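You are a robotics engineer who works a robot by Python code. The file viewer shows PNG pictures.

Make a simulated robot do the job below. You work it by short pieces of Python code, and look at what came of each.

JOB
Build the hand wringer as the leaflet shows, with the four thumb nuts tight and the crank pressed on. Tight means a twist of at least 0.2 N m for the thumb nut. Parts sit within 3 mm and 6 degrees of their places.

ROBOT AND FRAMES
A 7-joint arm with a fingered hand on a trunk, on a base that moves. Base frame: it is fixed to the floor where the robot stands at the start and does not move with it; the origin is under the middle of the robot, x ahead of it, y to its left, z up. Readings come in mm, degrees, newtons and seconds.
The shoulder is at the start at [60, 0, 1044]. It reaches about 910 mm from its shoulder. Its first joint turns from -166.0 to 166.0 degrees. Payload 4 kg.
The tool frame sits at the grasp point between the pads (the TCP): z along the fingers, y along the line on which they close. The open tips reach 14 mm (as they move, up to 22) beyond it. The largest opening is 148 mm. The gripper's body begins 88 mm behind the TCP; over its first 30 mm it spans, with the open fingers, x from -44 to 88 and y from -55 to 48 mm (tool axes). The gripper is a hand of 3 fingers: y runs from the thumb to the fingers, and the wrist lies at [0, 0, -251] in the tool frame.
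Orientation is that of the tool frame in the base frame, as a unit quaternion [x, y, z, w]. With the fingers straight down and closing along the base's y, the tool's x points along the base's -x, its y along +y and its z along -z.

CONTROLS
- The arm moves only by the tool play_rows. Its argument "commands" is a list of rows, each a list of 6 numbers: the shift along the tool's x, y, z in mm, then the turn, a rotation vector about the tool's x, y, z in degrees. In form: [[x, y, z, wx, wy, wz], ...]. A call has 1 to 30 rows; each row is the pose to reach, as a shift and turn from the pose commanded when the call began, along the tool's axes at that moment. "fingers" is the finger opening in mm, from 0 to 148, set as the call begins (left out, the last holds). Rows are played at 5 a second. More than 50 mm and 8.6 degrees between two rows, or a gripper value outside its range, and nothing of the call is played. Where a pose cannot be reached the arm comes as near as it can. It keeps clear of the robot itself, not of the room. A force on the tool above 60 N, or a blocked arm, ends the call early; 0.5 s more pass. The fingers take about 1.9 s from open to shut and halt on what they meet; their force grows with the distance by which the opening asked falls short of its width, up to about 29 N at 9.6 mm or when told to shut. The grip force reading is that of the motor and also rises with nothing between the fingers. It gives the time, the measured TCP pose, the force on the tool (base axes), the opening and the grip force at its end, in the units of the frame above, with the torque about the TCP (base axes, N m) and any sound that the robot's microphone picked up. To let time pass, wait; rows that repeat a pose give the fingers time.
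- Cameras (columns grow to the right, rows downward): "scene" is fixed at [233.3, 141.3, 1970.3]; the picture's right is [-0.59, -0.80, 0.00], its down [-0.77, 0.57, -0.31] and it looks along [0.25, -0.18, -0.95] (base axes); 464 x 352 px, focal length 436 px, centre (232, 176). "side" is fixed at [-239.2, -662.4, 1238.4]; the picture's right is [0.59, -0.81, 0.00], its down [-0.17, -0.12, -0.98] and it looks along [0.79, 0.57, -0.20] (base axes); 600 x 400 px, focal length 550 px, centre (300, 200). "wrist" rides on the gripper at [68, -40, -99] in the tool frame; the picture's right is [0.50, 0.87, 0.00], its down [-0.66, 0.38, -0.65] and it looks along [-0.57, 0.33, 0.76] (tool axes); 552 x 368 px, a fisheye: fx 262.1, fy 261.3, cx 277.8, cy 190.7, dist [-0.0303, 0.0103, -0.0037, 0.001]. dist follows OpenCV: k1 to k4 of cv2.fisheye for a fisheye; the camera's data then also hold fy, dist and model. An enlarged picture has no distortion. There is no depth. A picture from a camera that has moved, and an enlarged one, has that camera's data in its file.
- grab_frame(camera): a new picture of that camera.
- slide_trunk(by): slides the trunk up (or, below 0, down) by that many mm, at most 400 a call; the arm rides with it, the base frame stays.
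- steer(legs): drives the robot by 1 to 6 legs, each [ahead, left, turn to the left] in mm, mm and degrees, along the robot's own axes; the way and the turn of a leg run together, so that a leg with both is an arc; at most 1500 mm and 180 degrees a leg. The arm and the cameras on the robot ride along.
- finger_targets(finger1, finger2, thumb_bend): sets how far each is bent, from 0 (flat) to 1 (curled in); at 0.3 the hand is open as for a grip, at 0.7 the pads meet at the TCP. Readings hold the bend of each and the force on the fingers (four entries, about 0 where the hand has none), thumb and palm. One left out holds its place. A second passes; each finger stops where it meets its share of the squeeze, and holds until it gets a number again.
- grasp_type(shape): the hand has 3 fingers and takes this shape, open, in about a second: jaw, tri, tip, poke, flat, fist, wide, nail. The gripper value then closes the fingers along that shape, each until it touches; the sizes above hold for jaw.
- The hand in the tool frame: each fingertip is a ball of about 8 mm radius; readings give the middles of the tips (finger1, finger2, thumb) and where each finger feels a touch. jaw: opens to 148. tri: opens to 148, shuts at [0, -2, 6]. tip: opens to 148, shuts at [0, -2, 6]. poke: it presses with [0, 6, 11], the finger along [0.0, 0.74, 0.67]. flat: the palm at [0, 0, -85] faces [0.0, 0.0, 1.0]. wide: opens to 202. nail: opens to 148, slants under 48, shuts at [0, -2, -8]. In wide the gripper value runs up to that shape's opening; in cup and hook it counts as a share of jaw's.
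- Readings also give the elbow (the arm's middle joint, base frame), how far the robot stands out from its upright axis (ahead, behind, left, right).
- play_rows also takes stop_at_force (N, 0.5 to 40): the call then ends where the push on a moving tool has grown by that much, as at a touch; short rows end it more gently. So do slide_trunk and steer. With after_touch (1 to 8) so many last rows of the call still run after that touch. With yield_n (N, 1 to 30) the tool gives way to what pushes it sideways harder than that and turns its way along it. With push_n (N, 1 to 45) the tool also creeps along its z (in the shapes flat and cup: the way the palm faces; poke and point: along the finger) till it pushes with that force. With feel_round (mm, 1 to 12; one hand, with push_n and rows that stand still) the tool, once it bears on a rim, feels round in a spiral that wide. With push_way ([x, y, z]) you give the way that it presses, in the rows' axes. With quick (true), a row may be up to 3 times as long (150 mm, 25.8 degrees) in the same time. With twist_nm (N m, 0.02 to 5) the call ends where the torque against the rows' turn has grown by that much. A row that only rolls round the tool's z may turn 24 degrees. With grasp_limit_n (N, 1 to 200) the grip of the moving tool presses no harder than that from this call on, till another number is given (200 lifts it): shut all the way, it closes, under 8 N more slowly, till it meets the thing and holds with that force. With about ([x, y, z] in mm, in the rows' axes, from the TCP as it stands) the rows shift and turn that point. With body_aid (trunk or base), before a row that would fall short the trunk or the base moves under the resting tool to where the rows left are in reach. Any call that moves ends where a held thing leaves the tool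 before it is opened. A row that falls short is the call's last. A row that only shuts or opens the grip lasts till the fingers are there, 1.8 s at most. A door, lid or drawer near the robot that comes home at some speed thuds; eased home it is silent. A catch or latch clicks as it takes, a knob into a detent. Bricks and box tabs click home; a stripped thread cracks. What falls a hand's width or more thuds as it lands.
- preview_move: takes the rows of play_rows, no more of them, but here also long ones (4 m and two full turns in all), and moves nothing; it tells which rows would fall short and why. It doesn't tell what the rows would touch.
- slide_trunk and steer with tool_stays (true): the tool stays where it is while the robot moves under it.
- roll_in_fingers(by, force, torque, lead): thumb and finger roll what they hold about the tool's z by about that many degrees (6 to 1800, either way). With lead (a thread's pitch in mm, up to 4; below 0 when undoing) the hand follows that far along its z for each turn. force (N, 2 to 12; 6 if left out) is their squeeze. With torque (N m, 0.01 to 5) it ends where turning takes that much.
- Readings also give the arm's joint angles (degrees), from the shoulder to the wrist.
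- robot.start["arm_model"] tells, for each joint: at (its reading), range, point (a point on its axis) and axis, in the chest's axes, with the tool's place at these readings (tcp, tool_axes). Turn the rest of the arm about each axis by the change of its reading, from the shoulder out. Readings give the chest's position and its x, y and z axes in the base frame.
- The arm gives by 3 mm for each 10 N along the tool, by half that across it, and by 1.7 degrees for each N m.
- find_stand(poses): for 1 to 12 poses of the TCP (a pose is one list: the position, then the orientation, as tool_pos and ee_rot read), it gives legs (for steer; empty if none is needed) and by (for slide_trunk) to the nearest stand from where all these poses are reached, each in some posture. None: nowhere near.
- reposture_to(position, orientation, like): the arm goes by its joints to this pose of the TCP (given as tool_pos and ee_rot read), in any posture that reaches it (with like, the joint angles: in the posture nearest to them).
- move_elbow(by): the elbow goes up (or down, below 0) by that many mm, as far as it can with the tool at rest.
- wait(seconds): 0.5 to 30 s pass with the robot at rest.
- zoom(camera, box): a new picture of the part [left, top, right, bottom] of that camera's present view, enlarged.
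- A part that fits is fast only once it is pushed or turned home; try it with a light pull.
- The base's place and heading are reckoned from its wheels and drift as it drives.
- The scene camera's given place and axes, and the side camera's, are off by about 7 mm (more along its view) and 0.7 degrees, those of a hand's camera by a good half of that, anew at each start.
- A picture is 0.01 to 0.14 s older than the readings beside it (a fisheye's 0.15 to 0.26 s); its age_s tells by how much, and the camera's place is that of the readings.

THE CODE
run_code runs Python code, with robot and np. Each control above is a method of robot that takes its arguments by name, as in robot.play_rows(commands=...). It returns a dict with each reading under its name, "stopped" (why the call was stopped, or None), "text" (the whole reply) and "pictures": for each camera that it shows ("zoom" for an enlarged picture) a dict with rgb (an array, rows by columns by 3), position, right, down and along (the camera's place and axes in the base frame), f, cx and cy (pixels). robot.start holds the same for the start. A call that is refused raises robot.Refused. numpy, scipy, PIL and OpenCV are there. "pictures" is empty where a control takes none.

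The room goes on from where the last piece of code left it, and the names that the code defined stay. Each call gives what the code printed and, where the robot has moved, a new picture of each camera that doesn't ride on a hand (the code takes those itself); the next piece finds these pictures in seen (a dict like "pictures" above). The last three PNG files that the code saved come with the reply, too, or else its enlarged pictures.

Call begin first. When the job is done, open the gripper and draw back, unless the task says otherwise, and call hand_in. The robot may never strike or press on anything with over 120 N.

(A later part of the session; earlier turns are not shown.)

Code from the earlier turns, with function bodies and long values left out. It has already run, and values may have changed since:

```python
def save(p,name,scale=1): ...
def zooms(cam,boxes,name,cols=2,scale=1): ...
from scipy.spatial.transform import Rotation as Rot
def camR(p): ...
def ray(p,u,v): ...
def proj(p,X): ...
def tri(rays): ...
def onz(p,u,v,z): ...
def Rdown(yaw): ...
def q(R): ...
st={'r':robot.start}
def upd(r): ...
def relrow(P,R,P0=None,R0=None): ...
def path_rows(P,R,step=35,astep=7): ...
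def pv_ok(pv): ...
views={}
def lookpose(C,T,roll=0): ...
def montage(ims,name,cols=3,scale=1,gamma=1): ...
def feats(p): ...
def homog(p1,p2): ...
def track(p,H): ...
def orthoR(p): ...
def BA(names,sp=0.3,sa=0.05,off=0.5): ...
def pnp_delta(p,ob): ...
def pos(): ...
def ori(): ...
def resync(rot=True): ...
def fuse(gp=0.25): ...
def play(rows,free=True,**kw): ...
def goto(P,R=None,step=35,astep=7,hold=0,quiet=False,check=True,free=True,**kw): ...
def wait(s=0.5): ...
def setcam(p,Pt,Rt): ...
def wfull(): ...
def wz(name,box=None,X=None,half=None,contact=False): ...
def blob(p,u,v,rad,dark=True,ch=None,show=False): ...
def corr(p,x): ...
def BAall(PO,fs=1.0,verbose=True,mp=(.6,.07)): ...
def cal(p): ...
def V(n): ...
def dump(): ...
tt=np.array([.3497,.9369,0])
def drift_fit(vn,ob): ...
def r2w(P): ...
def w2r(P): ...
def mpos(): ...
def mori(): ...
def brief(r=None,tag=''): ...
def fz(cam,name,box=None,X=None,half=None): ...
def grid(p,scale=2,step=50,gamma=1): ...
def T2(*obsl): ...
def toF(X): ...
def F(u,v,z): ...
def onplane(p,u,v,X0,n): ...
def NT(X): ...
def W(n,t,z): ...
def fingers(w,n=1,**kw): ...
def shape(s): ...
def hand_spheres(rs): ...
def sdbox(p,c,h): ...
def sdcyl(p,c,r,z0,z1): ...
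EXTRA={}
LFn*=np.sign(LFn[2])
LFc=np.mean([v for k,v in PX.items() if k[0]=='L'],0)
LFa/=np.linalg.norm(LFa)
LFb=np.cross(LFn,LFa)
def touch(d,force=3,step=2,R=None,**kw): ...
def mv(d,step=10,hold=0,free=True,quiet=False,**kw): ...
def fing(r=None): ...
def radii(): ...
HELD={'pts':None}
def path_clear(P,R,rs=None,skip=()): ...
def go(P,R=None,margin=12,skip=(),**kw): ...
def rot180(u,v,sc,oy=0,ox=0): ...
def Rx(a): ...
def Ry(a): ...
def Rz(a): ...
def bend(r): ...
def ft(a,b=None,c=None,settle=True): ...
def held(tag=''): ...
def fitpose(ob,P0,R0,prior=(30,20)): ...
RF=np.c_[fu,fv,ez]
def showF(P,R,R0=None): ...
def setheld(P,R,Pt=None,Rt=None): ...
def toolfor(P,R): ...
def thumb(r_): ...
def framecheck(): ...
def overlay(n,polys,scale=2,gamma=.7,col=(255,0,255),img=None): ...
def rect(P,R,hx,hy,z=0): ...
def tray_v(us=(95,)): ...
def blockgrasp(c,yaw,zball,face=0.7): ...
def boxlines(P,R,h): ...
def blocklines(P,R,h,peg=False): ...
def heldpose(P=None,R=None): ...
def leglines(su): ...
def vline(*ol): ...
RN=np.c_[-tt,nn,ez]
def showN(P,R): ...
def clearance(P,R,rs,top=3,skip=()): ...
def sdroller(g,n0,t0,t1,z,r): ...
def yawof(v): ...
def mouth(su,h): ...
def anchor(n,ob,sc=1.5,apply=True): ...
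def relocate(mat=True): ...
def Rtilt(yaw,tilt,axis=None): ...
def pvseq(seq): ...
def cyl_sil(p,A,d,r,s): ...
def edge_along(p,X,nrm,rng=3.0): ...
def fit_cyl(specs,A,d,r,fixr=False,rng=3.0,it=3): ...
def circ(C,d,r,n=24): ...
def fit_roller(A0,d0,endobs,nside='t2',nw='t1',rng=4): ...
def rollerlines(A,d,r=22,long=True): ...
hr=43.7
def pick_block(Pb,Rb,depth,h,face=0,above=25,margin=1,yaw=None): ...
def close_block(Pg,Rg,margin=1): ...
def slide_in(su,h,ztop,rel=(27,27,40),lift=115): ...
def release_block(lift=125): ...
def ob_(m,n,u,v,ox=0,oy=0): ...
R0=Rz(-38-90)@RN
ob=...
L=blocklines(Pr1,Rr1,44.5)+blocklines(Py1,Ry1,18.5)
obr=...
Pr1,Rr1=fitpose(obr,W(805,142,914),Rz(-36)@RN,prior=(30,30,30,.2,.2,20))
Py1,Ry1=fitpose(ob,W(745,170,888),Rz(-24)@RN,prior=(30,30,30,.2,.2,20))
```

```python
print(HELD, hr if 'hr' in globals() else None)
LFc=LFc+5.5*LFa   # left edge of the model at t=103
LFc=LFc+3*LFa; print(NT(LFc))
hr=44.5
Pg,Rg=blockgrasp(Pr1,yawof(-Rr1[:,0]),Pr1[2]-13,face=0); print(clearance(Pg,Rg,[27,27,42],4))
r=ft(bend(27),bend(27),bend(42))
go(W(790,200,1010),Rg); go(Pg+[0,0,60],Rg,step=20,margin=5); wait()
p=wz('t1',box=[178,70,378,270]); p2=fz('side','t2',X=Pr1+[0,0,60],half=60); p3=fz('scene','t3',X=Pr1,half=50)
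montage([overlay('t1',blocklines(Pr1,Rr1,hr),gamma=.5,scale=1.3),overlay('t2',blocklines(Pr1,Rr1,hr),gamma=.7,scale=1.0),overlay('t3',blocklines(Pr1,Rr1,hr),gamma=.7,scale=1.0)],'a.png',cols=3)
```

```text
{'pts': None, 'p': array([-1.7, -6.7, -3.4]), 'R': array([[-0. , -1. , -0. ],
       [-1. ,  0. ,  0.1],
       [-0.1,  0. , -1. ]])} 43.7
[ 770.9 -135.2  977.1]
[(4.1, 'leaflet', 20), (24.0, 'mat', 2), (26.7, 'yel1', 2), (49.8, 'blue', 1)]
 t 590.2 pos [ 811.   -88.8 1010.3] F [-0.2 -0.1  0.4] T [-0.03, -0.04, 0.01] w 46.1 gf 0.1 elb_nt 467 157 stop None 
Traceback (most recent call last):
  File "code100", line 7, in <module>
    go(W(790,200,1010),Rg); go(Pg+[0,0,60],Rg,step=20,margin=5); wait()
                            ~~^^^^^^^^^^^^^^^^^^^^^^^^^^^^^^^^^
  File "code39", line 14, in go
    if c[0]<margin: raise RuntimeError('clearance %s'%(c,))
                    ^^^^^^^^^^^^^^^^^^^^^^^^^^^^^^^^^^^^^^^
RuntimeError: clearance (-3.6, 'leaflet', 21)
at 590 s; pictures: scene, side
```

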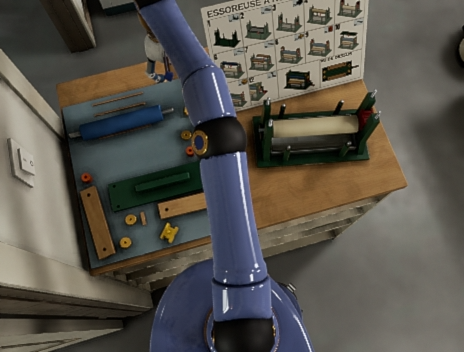

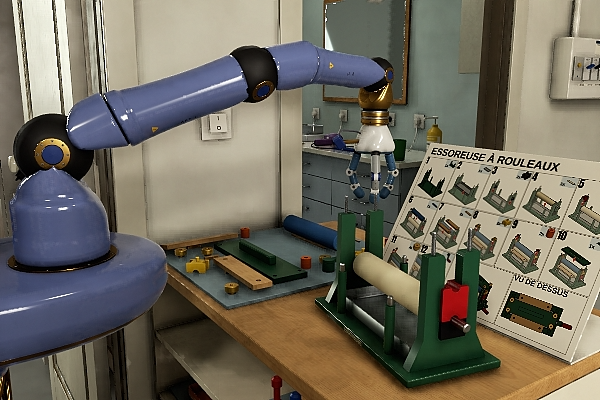

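```python
wait(); p=wz('t1',box=[92,0,460,368]); p3=fz('scene','t3',X=W(780,100,980),half=60)
edge=lambda t:[W(701,t,865),W(855,t,1122)]
montage([overlay('t1',[edge(94),edge(100)]+blocklines(Pr1,Rr1,hr),gamma=.6,scale=1.5),overlay('t3',[edge(94),edge(100)]+blocklines(Pr1,Rr1,hr),gamma=.8,scale=1.5)],'a.png',cols=2)
def leaned(Pg,Rg,c,ax,ang):
    Q=Rot.from_rotvec(np.radians(ang)*np.array(ax)).as_matrix(); return c+Q@(Pg-c),Q@Rg
for ang in(0,-5,-8,-12):
    P,R=leaned(Pg,Rg,Pr1-[0,0,15],Rr1[:,1],ang)
    print(ang,(R[:,2]@RN).round(2),[clearance(P+[0,0,dz],R,[27,27,42],1)[0][0] for dz in(0,10,20,30,45,60,80)])
```

```text
0 [ 0.  0. -1.] [4.1, -0.3, -4.4, -6.2, -5.7, -3.2, 0.1]
-5 [ 0.1 -0.1 -1. ] [6.4, 2.3, -1.0, -2.3, -2.2, -0.4, 2.0]
-8 [ 0.1 -0.1 -1. ] [8.1, 4.3, 1.4, 0.1, 0.2, 1.4, 3.1]
-12 [ 0.2 -0.1 -1. ] [10.9, 7.4, 4.8, 3.6, 3.5, 4.0, 4.7]
at 591 s; pictures: scene, side, a.png
```

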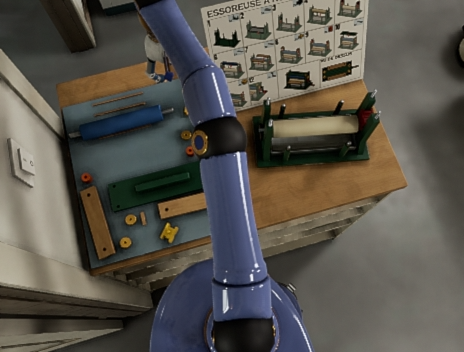

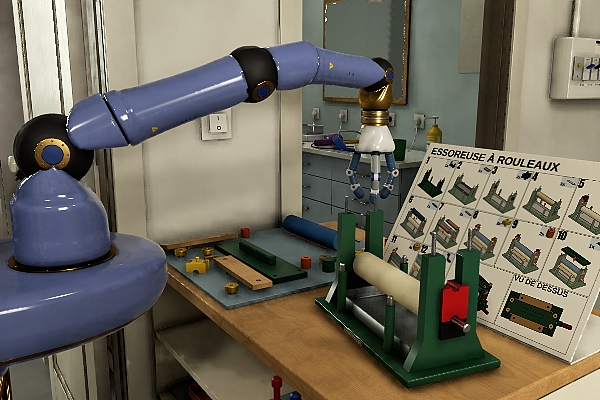

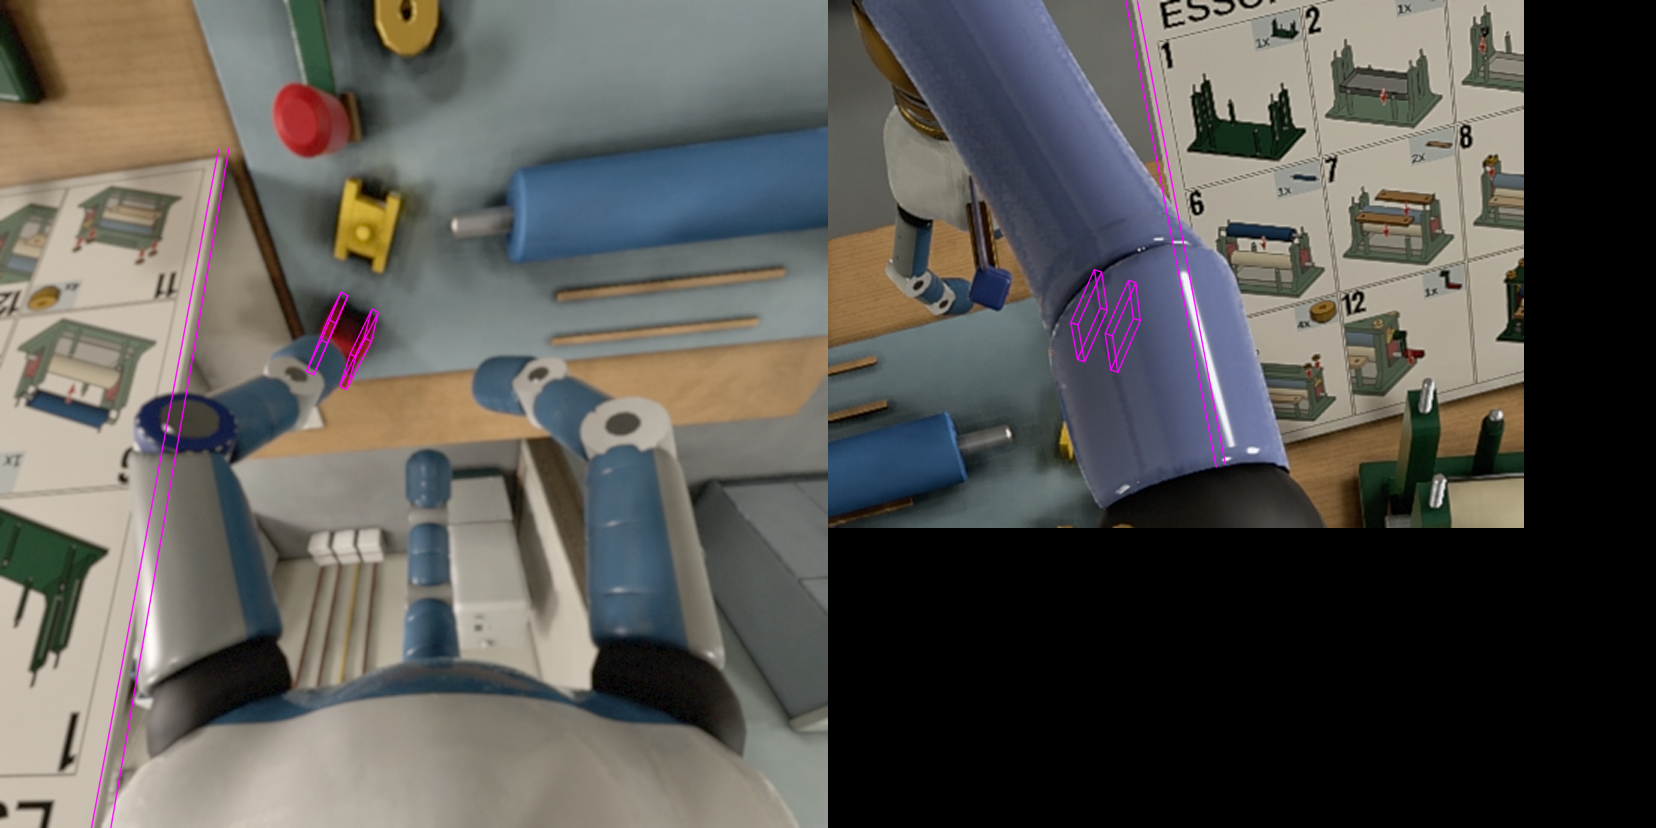

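```python
Pg0,Rg0=blockgrasp(Pr1,yawof(-Rr1[:,0]),Pr1[2]-13,face=0)
Pg,Rg=leaned(Pg0,Rg0,Pr1-[0,0,15],Rr1[:,1],-6)
fd=Rr1[:,1]*[1,1,0]
path=[Pg+[0,0,dz]-fd*s+tt*e for dz,s,e in((70,25,15),(40,25,10),(28,22,2),(20,18,0),(10,10,0),(0,0,0))]
for P in path: print(NT(P),clearance(P,Rg,[27,27,42],3))
go(path[0],Rg,step=20,margin=5); go(path[1],Rg,step=10,margin=4,stop_at_force=3); wait()
p=wz('t1',box=[178,70,378,270])
montage([overlay('t1',blocklines(Pr1,Rr1,hr),gamma=.5,scale=1.6)],'a.png',cols=1)
```

```text
[794.1 183.7 974.5] [(34.2, 'leaflet', 21), (57.9, 'crank', 22), (66.2, 'yel1', 2)]
[794.1 178.7 944.5] [(25.8, 'leaflet', 21), (37.8, 'yel1', 22), (48.6, 'blue', 2)]
[796.6 169.  932.5] [(14.5, 'leaflet', 21), (26.7, 'yel1', 2), (45.5, 'blue', 2)]
[799.8 164.6 924.5] [(9.0, 'leaflet', 20), (22.1, 'yel1', 2), (41.1, 'mat', 12)]
[806.3 160.  914.5] [(4.6, 'leaflet', 20), (22.0, 'yel1', 2), (31.1, 'mat', 12)]
[814.4 154.2 904.5] [(6.9, 'leaflet', 20), (21.1, 'mat', 12), (26.7, 'yel1', 2)]
 t 591.6 pos [ 808.3 -104.5  975.5] F [ 0.1 -0.9  0.3] T [0.04, 0.01, 0.0] w 46.1 gf 0.1 elb_nt 486 188 stop None 
 t 593.2 pos [ 806.2 -110.3  944.1] F [ 0.3 -0.5 -0.7] T [0.0, 0.01, 0.0] w 46.1 gf 0.0 elb_nt 487 180 stop None
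at 594 s; pictures: scene, side, a.png
```

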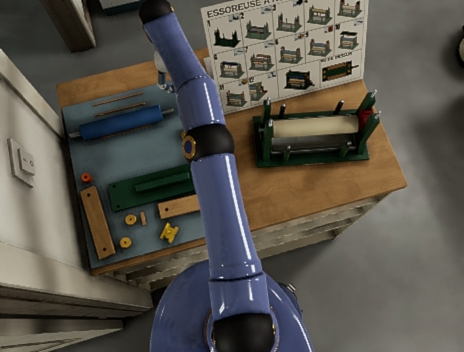

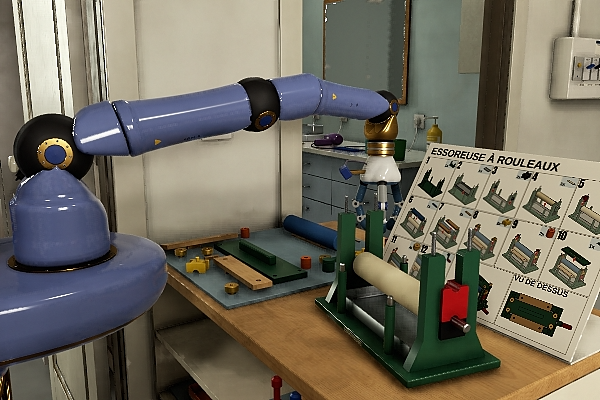

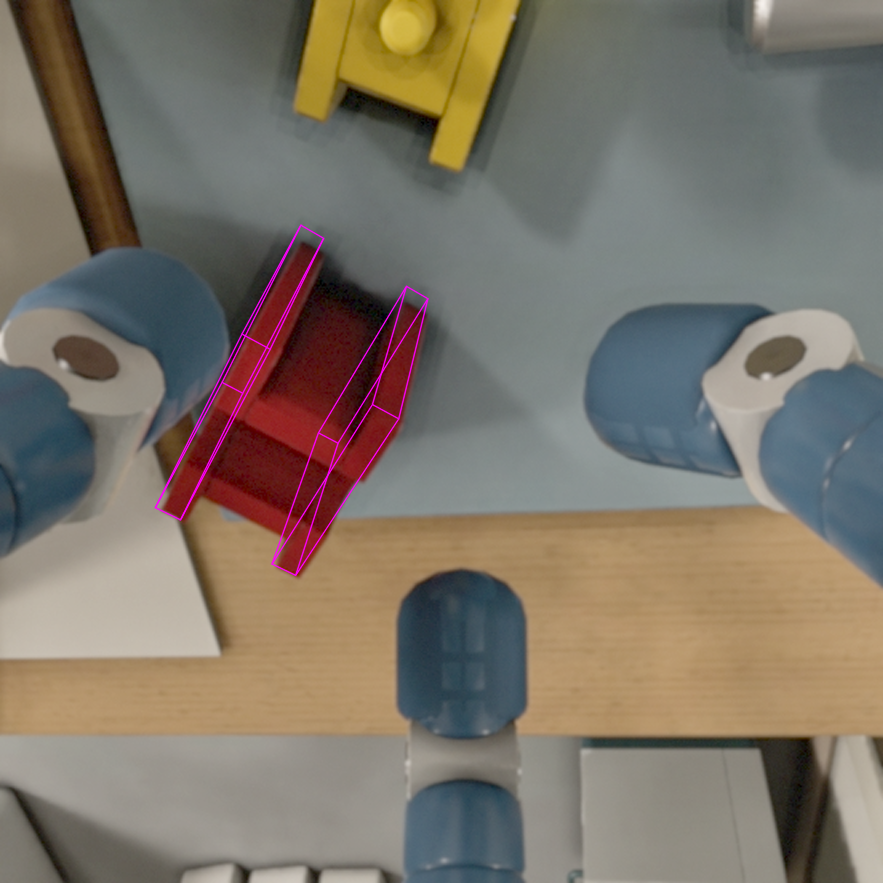

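```python
path=[P+fd*1.0+Rr1[:,0]*(-0.4) for P in path]; Pg=path[-1]
for P in path[2:-1]:
    r=go(P,Rg,step=4,margin=3,stop_at_force=2.5)
    if r['stopped']: raise RuntimeError('touch')
close_block(Pg,Rg,margin=3)
wait(); p=wz('t1',box=[178,70,378,270])
montage([overlay('t1',blocklines(Pr1,Rr1,hr),gamma=.5,scale=1.4)],'a.png',cols=1)
```

```text
t 595.0 pos [ 806.3 -120.4  932.2] F [ 0.2 -0.3 -0.2] T [-0.04, 0.01, 0.02] w 46.1 gf 0.0 elb_nt 488 176 stop None 
 t 596.1 pos [ 807.5 -127.2  926.2] F [-0.2  0.8 -0.7] T [-0.01, 0.04, -0.01] w 46.1 gf 0.0 elb_nt 490 187 stop None 
Traceback (most recent call last):
  File "code103", line 3, in <module>
    r=go(P,Rg,step=4,margin=3,stop_at_force=2.5)
  File "code39", line 15, in go
    r=_goto(P,R,**kw)
  File "code15", line 44, in goto
    if not pv_ok(pv): raise RuntimeError('preview: '+pv['text'])
                      ^^^^^^^^^^^^^^^^^^^^^^^^^^^^^^^^^^^^^^^^^^
RuntimeError: preview: would fall short: row 3, 4 (row 3: the arm is stretched; short by 5.0 mm and 0.0 degrees; no clear posture reaches the last pose from here; it does with the base 100.0 mm ahead and 0.0 to the left; it does with the tool turned by [-3.0, -15.0, 1.0] degrees about the base axes; with body_aid the robot looks for a place from which the rows are in reach)
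fingertips at the last pose, as now bent (base frame): [[812.0, -101.0, 907.0], [838.0, -139.0, 907.0], [779.0, -151.0, 913.0]]
at 596 s; pictures: scene, side
```

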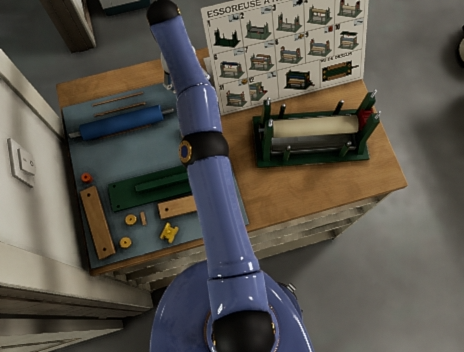

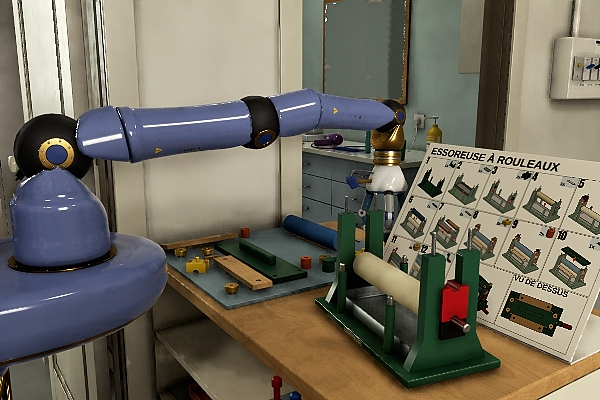

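```python
base=Pg0+fd*1.0+Rr1[:,0]*(-0.4)
for a1 in(-4,-6,-8):
  for a2 in(6,9,12,15):
    P,R=leaned(base,Rg0,Pr1-[0,0,15],Rr1[:,1],a1); P,R=leaned(P,R,Pr1-[0,0,15],Rr1[:,0],a2)
    pth=[P+[0,0,dz]-fd*s+tt*e for dz,s,e in((28,24,2),(18,20,0),(8,12,0),(3,5,0),(0,0,0))]
    pv=pvseq([(q,R) for q in pth])
    print(a1,a2,[clearance(q,R,[27,27,42],1)[0][:2] for q in pth],pv_ok(pv))
```

```text
-4 6 [(17.5, 'leaflet'), (12.2, 'leaflet'), (7.0, 'leaflet'), (4.5, 'leaflet'), (5.2, 'leaflet')] True
-4 9 [(18.8, 'leaflet'), (13.9, 'leaflet'), (8.7, 'leaflet'), (5.4, 'leaflet'), (5.2, 'leaflet')] True
-4 12 [(20.0, 'leaflet'), (15.4, 'leaflet'), (10.4, 'leaflet'), (6.6, 'leaflet'), (5.6, 'leaflet')] True
-4 15 [(20.9, 'leaflet'), (16.6, 'leaflet'), (12.0, 'leaflet'), (8.0, 'leaflet'), (6.3, 'leaflet')] True
-6 6 [(18.8, 'leaflet'), (13.7, 'leaflet'), (8.7, 'leaflet'), (6.1, 'leaflet'), (6.5, 'leaflet')] True
-6 9 [(20.0, 'leaflet'), (15.4, 'leaflet'), (10.4, 'leaflet'), (7.1, 'leaflet'), (6.6, 'leaflet')] True
-6 12 [(21.0, 'leaflet'), (16.7, 'leaflet'), (12.1, 'leaflet'), (8.4, 'leaflet'), (7.2, 'leaflet')] True
-6 15 [(21.7, 'leaflet'), (17.7, 'leaflet'), (13.5, 'leaflet'), (9.8, 'leaflet'), (8.0, 'leaflet')] True
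-8 6 [(20.0, 'leaflet'), (15.3, 'leaflet'), (10.4, 'leaflet'), (7.8, 'leaflet'), (8.0, 'leaflet')] True
-8 9 [(21.1, 'leaflet'), (16.8, 'leaflet'), (12.2, 'leaflet'), (8.8, 'leaflet'), (8.2, 'leaflet')] True
-8 12 [(21.9, 'leaflet'), (17.9, 'leaflet'), (13.7, 'leaflet'), (10.2, 'leaflet'), (8.9, 'leaflet')] True
-8 15 [(22.3, 'yel1'), (18.2, 'yel1'), (15.1, 'leaflet'), (11.7, 'leaflet'), (9.8, 'leaflet')] True
at 596 s; pictures: scene, side
```

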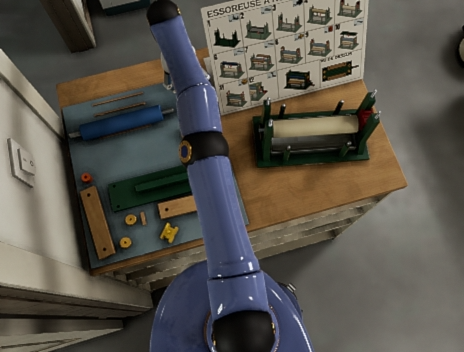

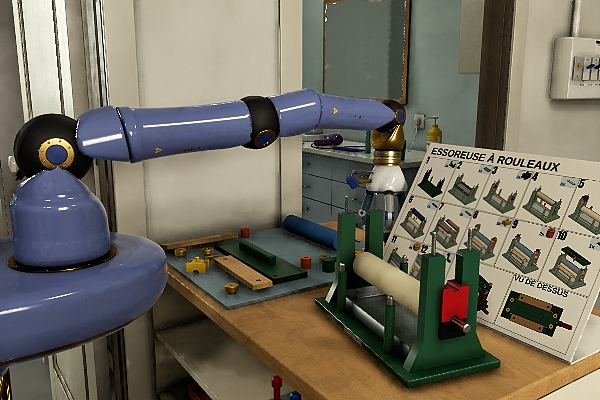

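```python
P,R=leaned(base+[0,0,1.5],Rg0,Pr1-[0,0,15],Rr1[:,1],-5); Pg,Rg=leaned(P,R,Pr1-[0,0,15],Rr1[:,0],8.5)
pth=[Pg+[0,0,dz]-fd*s+tt*e for dz,s,e in((28,24,2),(18,20,0),(8,12,0),(3,5,0),(0,0,0))]
go(pth[0],None,step=4,margin=3,stop_at_force=2.5); go(pth[0],Rg,astep=3,margin=3,stop_at_force=2.5)
for P in pth[1:-1]:
    r=go(P,Rg,step=4,margin=3,stop_at_force=2.5)
    if r['stopped']: raise RuntimeError('touch')
close_block(Pg,Rg,margin=3)
wait(); p=wz('t1',box=[178,70,378,270])
montage([overlay('t1',blocklines(Pr1,Rr1,hr),gamma=.5,scale=1.4)],'a.png',cols=1)
```

```text
t 597.2 pos [ 805.3 -117.3  932.9] F [0.3 0.9 0.7] T [0.0, -0.01, 0.02] w 46.1 gf 0.2 elb_nt 487 172 stop None 
 t 598.2 pos [ 803.6 -119.   935.3] F [-1.1  0.3  0.4] T [-0.01, -0.01, -0.01] w 46.1 gf 0.1 elb_nt 467 151 stop None 
 t 599.2 pos [ 807.  -124.1  923.5] F [0.5 0.9 0.5] T [0.01, 0.04, 0.04] w 46.1 gf 0.1 elb_nt 471 150 stop None 
 t 600.5 pos [ 810.5 -128.5  913.8] F [ 0.6  0.8 -0.3] T [0.04, 0.01, -0.02] w 46.1 gf 0.0 elb_nt 476 152 stop None 
 t 601.6 pos [ 815.4 -135.1  909.3] F [-0.2 -0.3 -0.2] T [-0.02, -0.02, -0.02] w 46.1 gf 0.1 elb_nt 479 156 stop None 
 t 602.3 pos [ 816.5 -139.4  907.7] F [ 0.6 -0.4 -0.1] T [0.01, -0.01, 0.0] w 46.1 gf 0.0 elb_nt 481 157 stop None 
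   w 46.1 gf 0.0 ff [0.1, 0.1, 0.1, 0.1, 0.0, 0.1] tips [[23.3, 13.3, 6.3], [-22.7, 13.5, 6.2], [-0.8, -43.1, 6.2]] touch None F [0.6, -0.4, -0.1]
   w 40.9 gf 0.1 ff [0.0, 0.0, 0.1, 0.1, 0.0, 0.0] tips [[18.3, 10.9, 6.5], [-19.0, 11.5, 5.9], [0.5, -41.6, 6.6]] touch None F [0.11, 0.02, 0.09]
   w 27.4 gf 7.7 ff [3.7, 3.7, 0.0, 0.0, 8.2, 0.0] tips [[15.2, 12.2, 9.5], [-15.1, 11.7, 7.0], [-0.3, -28.5, 6.5]] touch [[15.3, 6.0, 8.1], [-14.4, 6.3, 8.2], [-0.2, -22.0, 6.4]] F [-0.3, -0.19, 3.19]
at 606 s; pictures: scene, side, a.png
```

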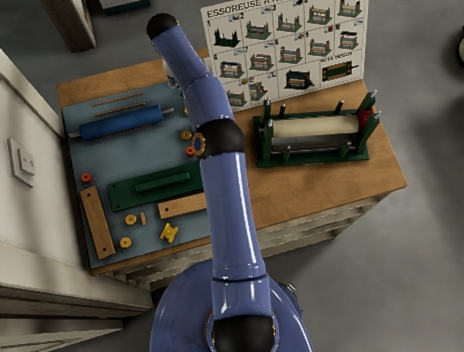

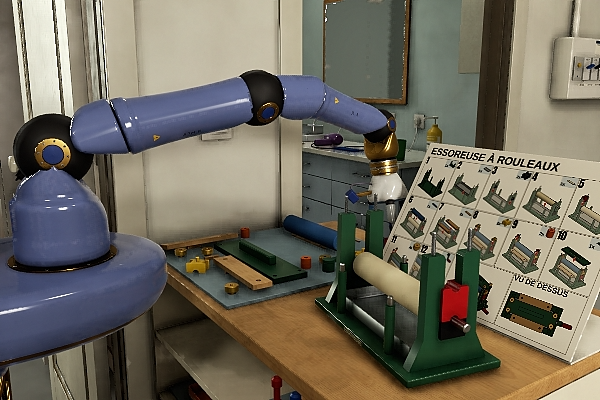

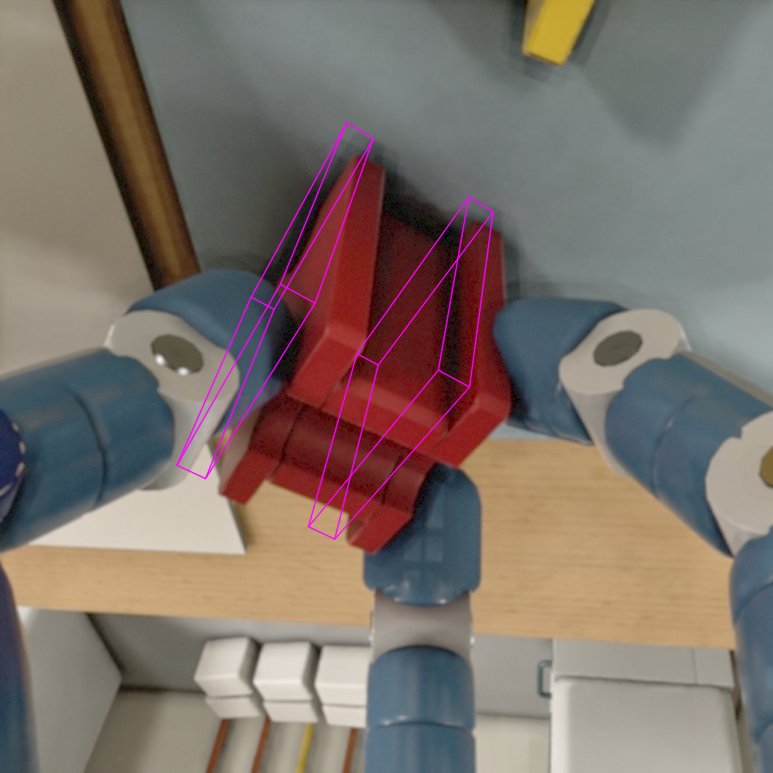

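```python
P0=pos()
r=go(P0+[0,0,4]+tt*1,step=2,margin=2,stop_at_force=6); fing(r); held()
r=go(P0+[0,0,12]-fd*8+tt*6,step=3,margin=2,stop_at_force=4); held()
r=go(P0+[0,0,40]-fd*15+tt*20,step=6,margin=2,stop_at_force=4); held()
r=go(P0+[0,0,120]-fd*30+tt*35,step=15,margin=4); held(); fing(r)
go(W(680,190,1120),Rg,margin=15); held()
wait(); p=wz('t1',box=[208,115,348,255]); montage([p],'a.png',cols=1,gamma=.5,scale=1.5)
print(yawof(ori()[:,1]))
```

```text
t 606.8 pos [ 816.5 -139.9  911.7] F [-0.2 -0.1 -0.9] T [0.01, 0.01, 0.01] w 27.3 gf 7.1 elb_nt 482 159 stop None 
   w 27.3 gf 7.1 ff [3.5, 3.6, 0.1, 0.0, 6.9, 0.1] tips [[16.4, 12.0, 8.8], [-15.1, 11.7, 7.0], [-0.1, -26.8, 6.1]] touch [[15.0, 5.7, 8.9], [-14.3, 6.0, 7.8], [-0.2, -21.7, 6.1]] F [-0.2, -0.1, -0.9]
 t 608.2 pos [ 815.  -126.2  918.9] F [ 0.9 -0.3 -0.1] T [-0.01, 0.0, 0.02] w 27.3 gf 7.1 elb_nt 477 154 stop None 
 t 610.0 pos [ 815.1 -107.7  947.3] F [-0.4 -0.2 -0.2] T [-0.02, -0.01, -0.01] w 27.3 gf 6.9 elb_nt 472 160 stop None 
 t 611.7 pos [ 811.7  -82.4 1026.9] F [-0.1  0.2 -0.6] T [-0.01, -0.02, 0.02] w 27.3 gf 7.2 elb_nt 455 173 stop None 
   w 27.3 gf 7.2 ff [3.5, 3.6, 0.0, 0.0, 6.9, 0.0] tips [[16.4, 12.0, 8.8], [-13.2, 12.6, 8.4], [-0.1, -26.8, 6.1]] touch [[15.3, 5.7, 8.3], [-15.1, 5.9, 7.9], [0.6, -22.9, 5.5]] F [-0.1, 0.2, -0.6]
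 t 613.1 pos [ 703.9  -59.8 1117.5] F [ 0.2 -0.9 -1. ] T [0.0, 0.01, 0.02] w 27.3 gf 6.7 elb_nt 352 134 stop None 
33.30028759719064
at 614 s; pictures: scene, side, a.png
```

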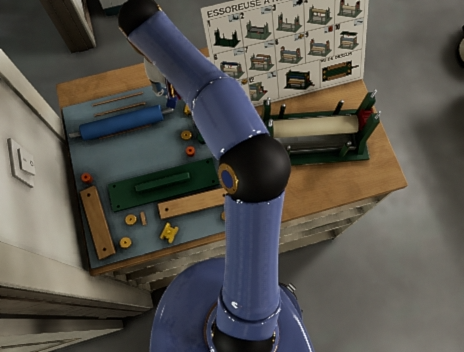

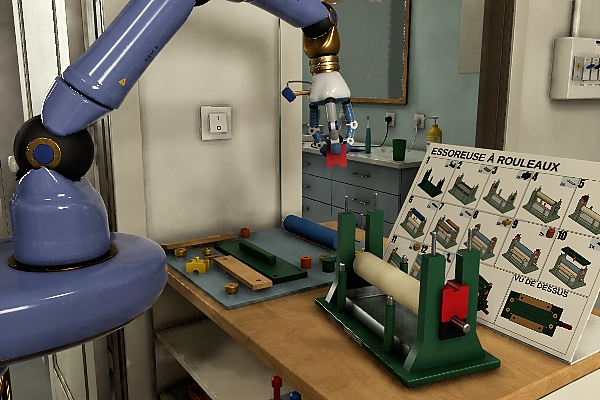

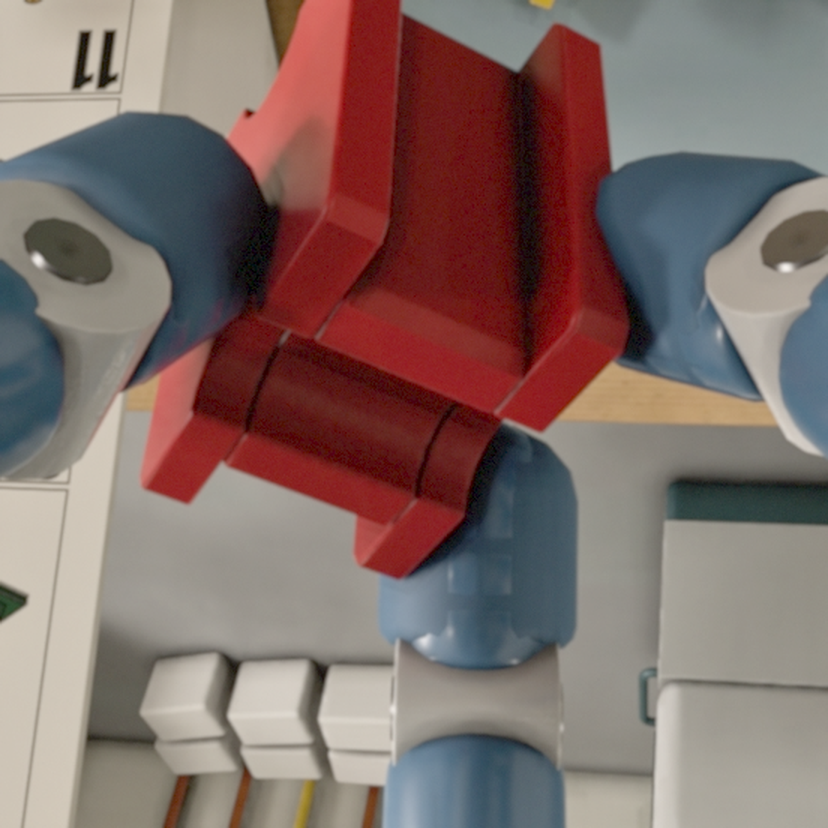

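```python
setheld(Pr1-Rr1[:,0]*5,Rr1,Pg,Rg)
P,R=toolfor(F(-125,0,1064+hr+25),RF); print(clearance(P,R,radii()))
go(W(600,120,1150),Rg); go(P,R,margin=8); held()
P,R=toolfor(F(-125,0,1064+hr+6),RF); go(P,R,margin=5,step=8); wait(); held()
p=wz('t1',box=[203,105,353,255]); fz('side','t2',X=F(-125,0,1085),half=33)
montage([overlay(n,blocklines(*heldpose(),hr),scale=1.5,gamma=.5) for n in('t1','t2')],'a.png',cols=2)
```

```text
[(54.2, 'stud-1-1', 2), (59.0, 'stud-1+1', 12), (81.8, 'leg-1-1', 2)]
 t 614.8 pos [ 603.3  -96.5 1149.1] F [-0.4 -0.2  0. ] T [-0.03, 0.0, 0.0] w 27.4 gf 7.4 elb_nt 262 131 stop None 
 t 616.1 pos [ 565.9 -195.8 1128. ] F [ 0.1 -0.6 -0.2] T [-0.03, -0.01, -0.03] w 27.4 gf 7.2 elb_nt 251 86 stop None 
 t 617.1 pos [ 567.9 -195.9 1108.4] F [ 0.1 -0.6 -0.4] T [-0.02, -0.01, 0.01] w 27.4 gf 6.8 elb_nt 255 82 stop None
at 618 s; pictures: scene, side, a.png
```

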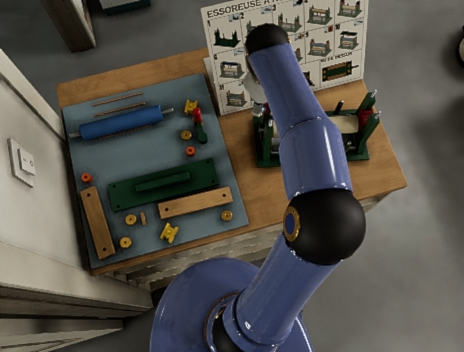

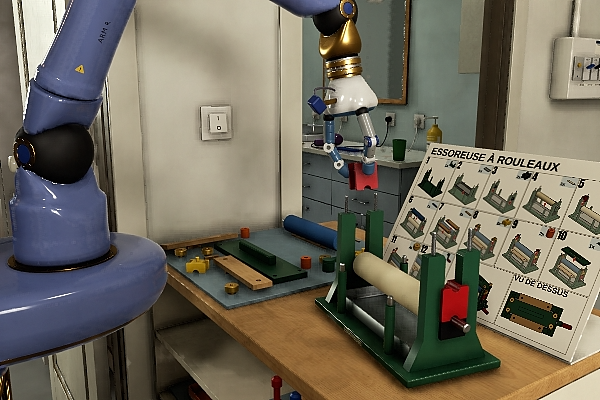

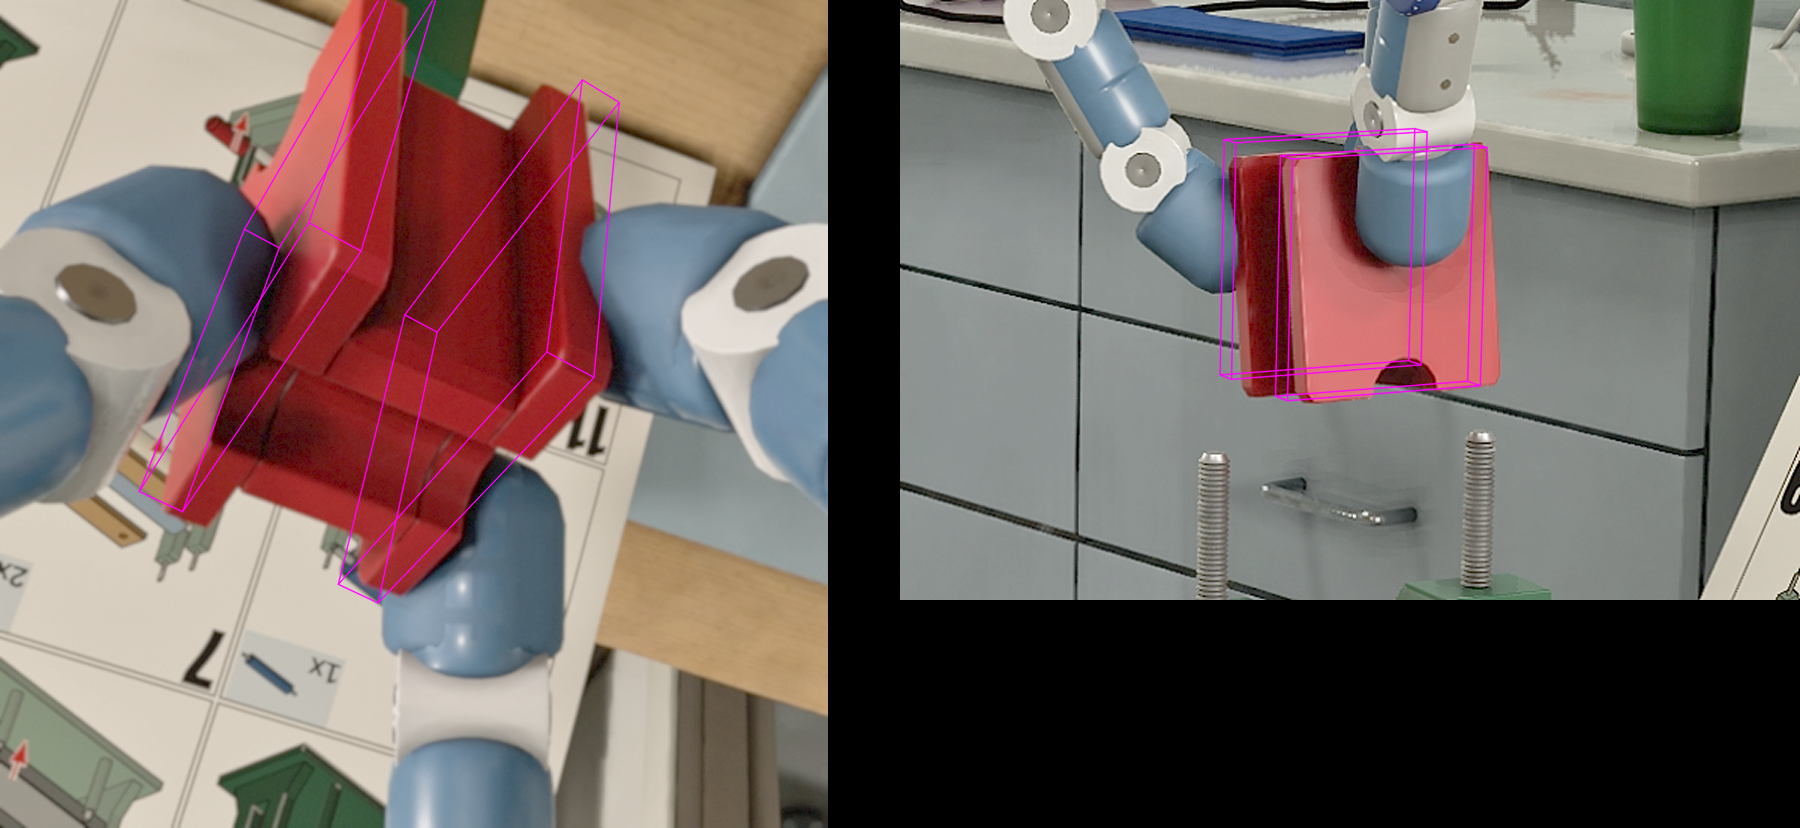

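```python
p=wz('t1',box=[198,85,358,245]); 
montage([grid(V('t1'),1.7,gamma=.5),grid(V('t2'),1.6,gamma=.55)],'a.png',cols=2)
```

```text
at 618 s; pictures: a.png
```

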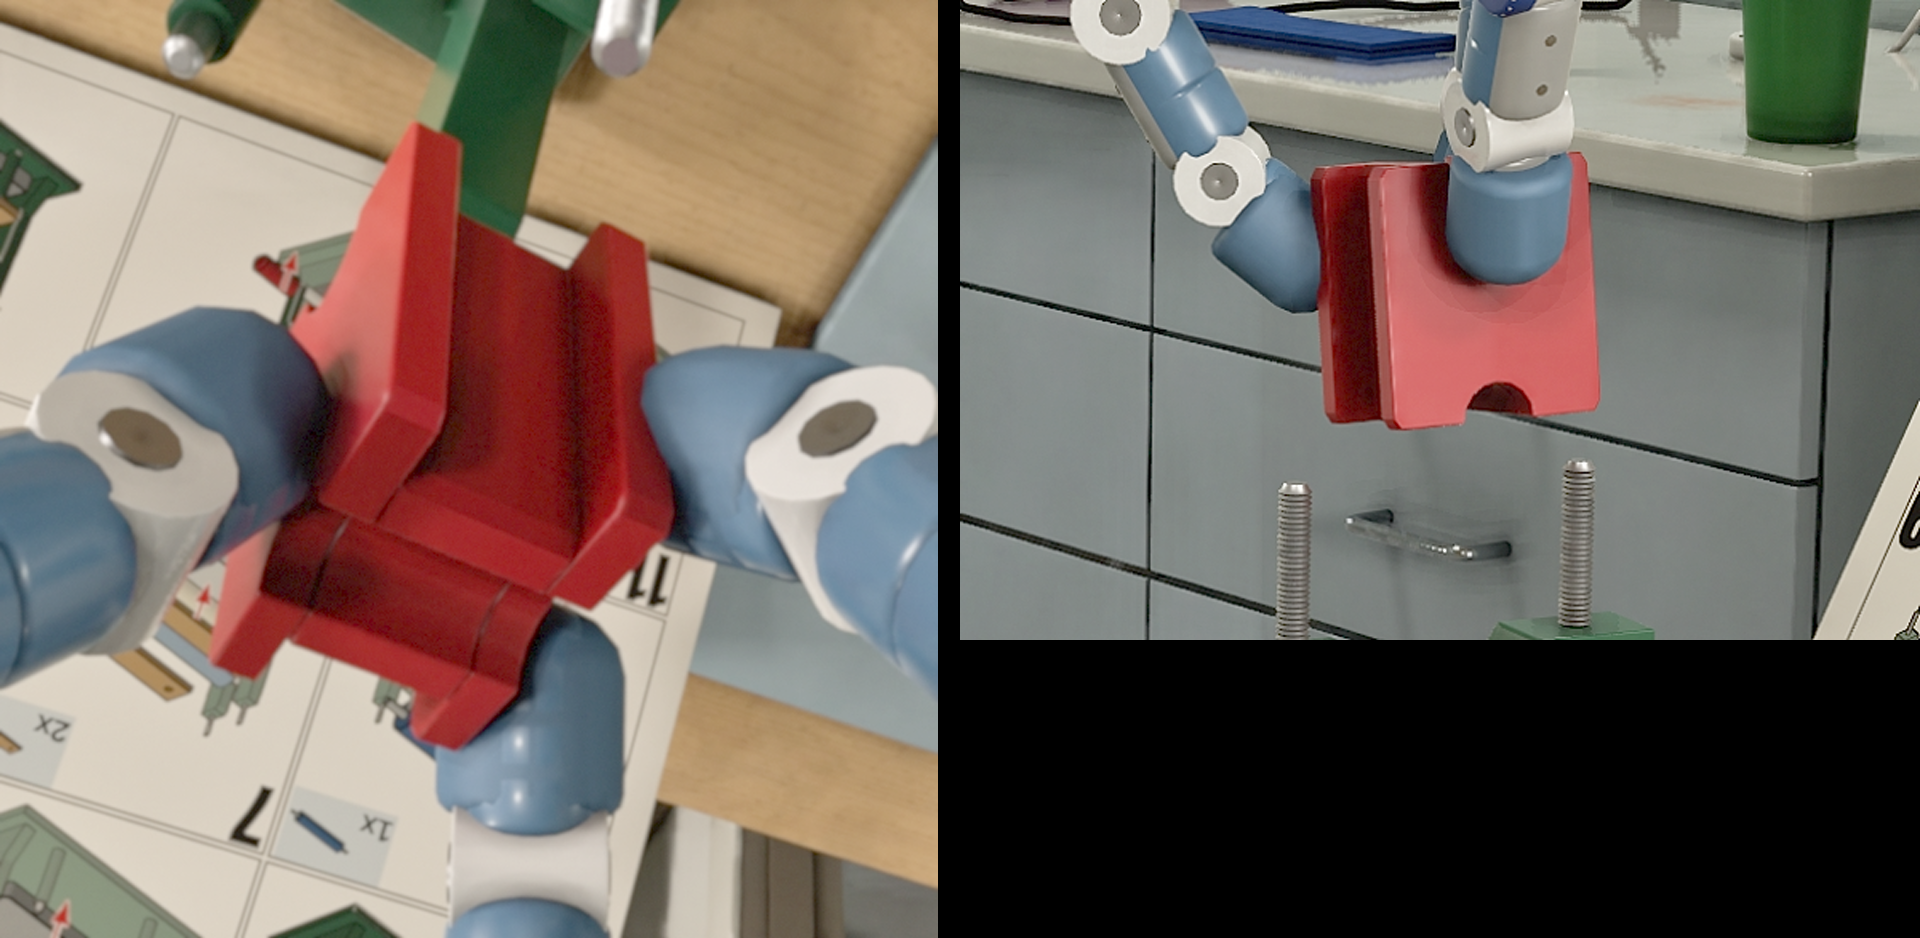

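```python
b=-hr+2
ob=[([13.8,-6.75,0],'t1',320,502,1.7),([9,-6.75,0],'t1',377,520,1.7),([13.8,6.75,0],'t1',261,591,1.7),([9,6.75,0],'t1',310,610,1.7),
([-9,-6.75,0],'t1',548,593,1.7),([-13.8,-6.75,0],'t1',590,608,1.7),([-9,6.75,0],'t1',472,673,1.7),([-13.8,6.75,0],'t1',517,692,1.7),
([13.8,-20,b],'t1',416,123,1.7),([9,-20,b],'t1',460,142,1.7),([-9,-20,b],'t1',606,223,1.7),([-13.8,-20,b],'t1',643,242,1.7),
([13.8,-20,-2],'t1',388,390,1.7),([9,-20,-2],'t1',444,403,1.7),([-9,-20,-2],'t1',625,492,1.7),([-13.8,-20,-2],'t1',672,508,1.7)]
ob+=[(m,'t2',u-960,v,1.6) for m,u,v in(([13.8,-6.75,-hr],1466,421),([13.8,6.75,-hr],1533,415),([13.8,-20,b],1394,422),([13.8,20,b],1599,402),([13.8,-20,-2],1380,179),([13.8,20,-2],1587,162),([-13.8,-20,-2],1312,177),([-13.8,-20,b],1326,415))]
Pb,Rb=fitpose(ob,*heldpose()); showF(Pb,Rb); setheld(Pb,Rb)
P,R=toolfor(F(-125,0,985),RF); print(toF(P),(RF.T@R[:,2]).round(2),clearance(P,R,radii(),4))
mouth(-1,hr)
```

```text
fit residuals [0.1 0.6 0.2 0.3 0.2 0.4 0.2 0.4 0.2 0.2 0.2 0.2 0.6 0.3 0.3 0.1 0.4 0.3 0.7 0.8 0.4 0.5 0.9 0.6]
  in frame [-128.2    2.4 1112.6] turn about u,v,z [1.13, -7.88, -0.63]
[-132.5   -2.5  981.4] [-0.1  0.1 -1. ] [(0.8, 'leg-1+1', 12), (1.6, 'leg-1-1', 2), (3.6, 'creamF', 22), (4.6, 'stud-1-1', 40)]
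 t 618.7 pos [ 565.6 -196.1 1105.4] F [-0.9 -0.3 -0.1] T [0.02, 0.02, 0.01] w 27.4 gf 7.4 elb_nt 250 60 stop None 
 t 620.9 pos [ 564.3 -196.5 1071.3] F [-0.4 -0.1 -0.2] T [-0.03, 0.01, 0.0] w 27.4 gf 6.4 elb_nt 254 52 stop None
at 621 s; pictures: scene, side, a.png
```

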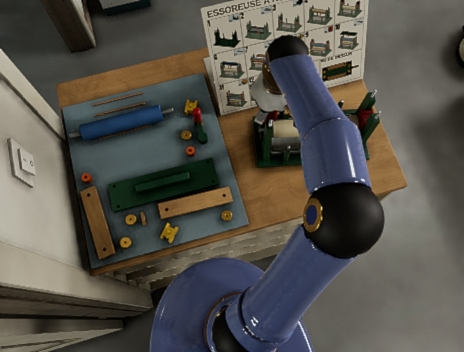

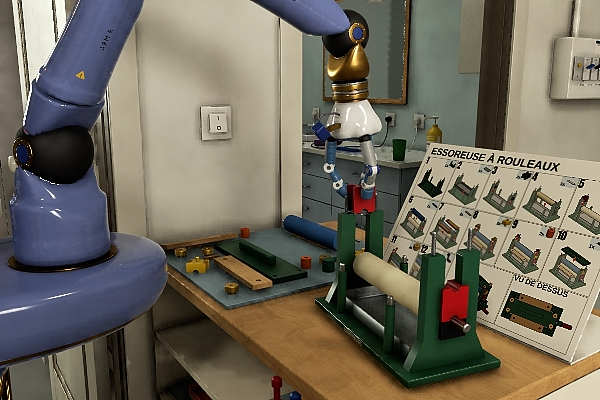

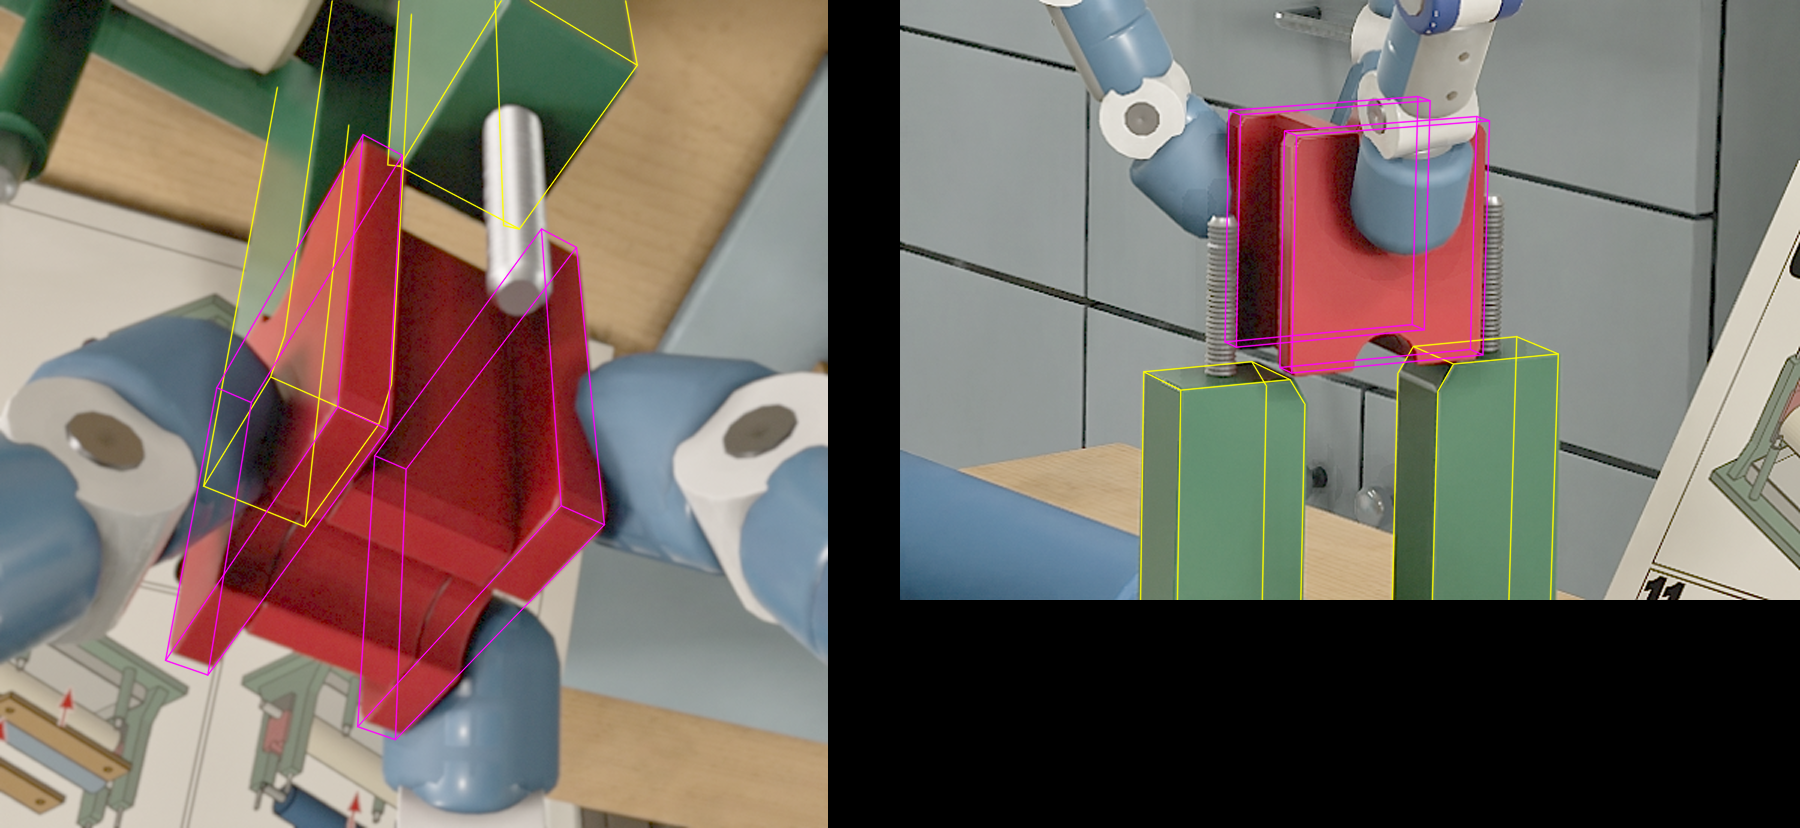

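```python
ok=slide_in(-1,hr,985); print(ok)
wait(); p=wz('t1',box=[178,60,378,260]); fz('side','t2',X=F(-125,0,985),half=45)
montage([overlay(n,blocklines(*heldpose(),hr),scale=1.4,gamma=.5) for n in('t1','t2')],'a.png',cols=2)
```

```text
final [-132.5   -2.5  981.4] [(0.8, 'leg-1+1', 12), (1.6, 'leg-1-1', 2), (3.6, 'creamF', 22), (4.6, 'stud-1-1', 40)] [(2.8, 'creamF', 22), (4.6, 'stud-1-1', 40), (5.1, 'leg-1+1', 12), (5.5, 'leg-1-1', 2)]
 t 623.6 pos [ 565.1 -195.6 1058.8] F [-0.3  0.4 -0.3] T [0.01, 0.01, -0.01] w 27.4 gf 7.3 elb_nt 259 51 stop None 
   w 27.4 gf 7.3 ff [3.3, 3.5, 0.0, 0.0, 7.0, 0.0] tips [[15.0, 12.1, 9.6], [-13.2, 12.6, 8.4], [-0.1, -26.8, 6.1]] touch [[15.0, 6.8, 8.9], [-14.5, 6.4, 8.1], [-0.4, -22.2, 6.0]] F [-0.3, 0.4, -0.3]
 t 628.9 pos [ 564.2 -197.2  985.8] F [ 0.4  0.  -0.5] T [0.03, -0.03, 0.0] w 27.4 gf 7.2 elb_nt 285 29 stop None 
   w 27.4 gf 7.2 ff [3.6, 3.5, 0.0, 0.1, 7.0, 0.0] tips [[15.0, 12.1, 9.6], [-13.2, 12.6, 8.4], [-0.1, -26.8, 6.1]] touch [[14.9, 6.7, 8.0], [-14.4, 5.7, 9.0], [0.0, -21.5, 5.9]] F [0.4, 0.0, -0.5]
 t 631.7 pos [ 563.6 -197.4  981. ] F [0.  1.2 1. ] T [0.01, -0.01, 0.0] w 27.3 gf 6.7 elb_nt 285 28 stop stopped in row 11: the force on the tool changed by as much as was asked; the commanded pose now lies on the row's line, as far along as the tool got {'stopped in row 11': "the force on the tool changed by as much as was asked; the commanded pose now lies on the row's line, as far along as the tool got"}
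   w 27.3 gf 7.4 ff [3.9, 3.7, 0.0, 0.0, 7.2, 0.0] tips [[15.0, 12.1, 9.6], [-13.6, 12.8, 7.7], [-0.1, -27.1, 5.0]] touch [[15.1, 5.6, 7.2], [-13.8, 6.3, 7.4], [0.8, -22.2, 6.1]] F [0.11, 0.23, 1.24]
block top at [-123.9    0.1  984.6]
True
at 633 s; pictures: scene, side, a.png
```

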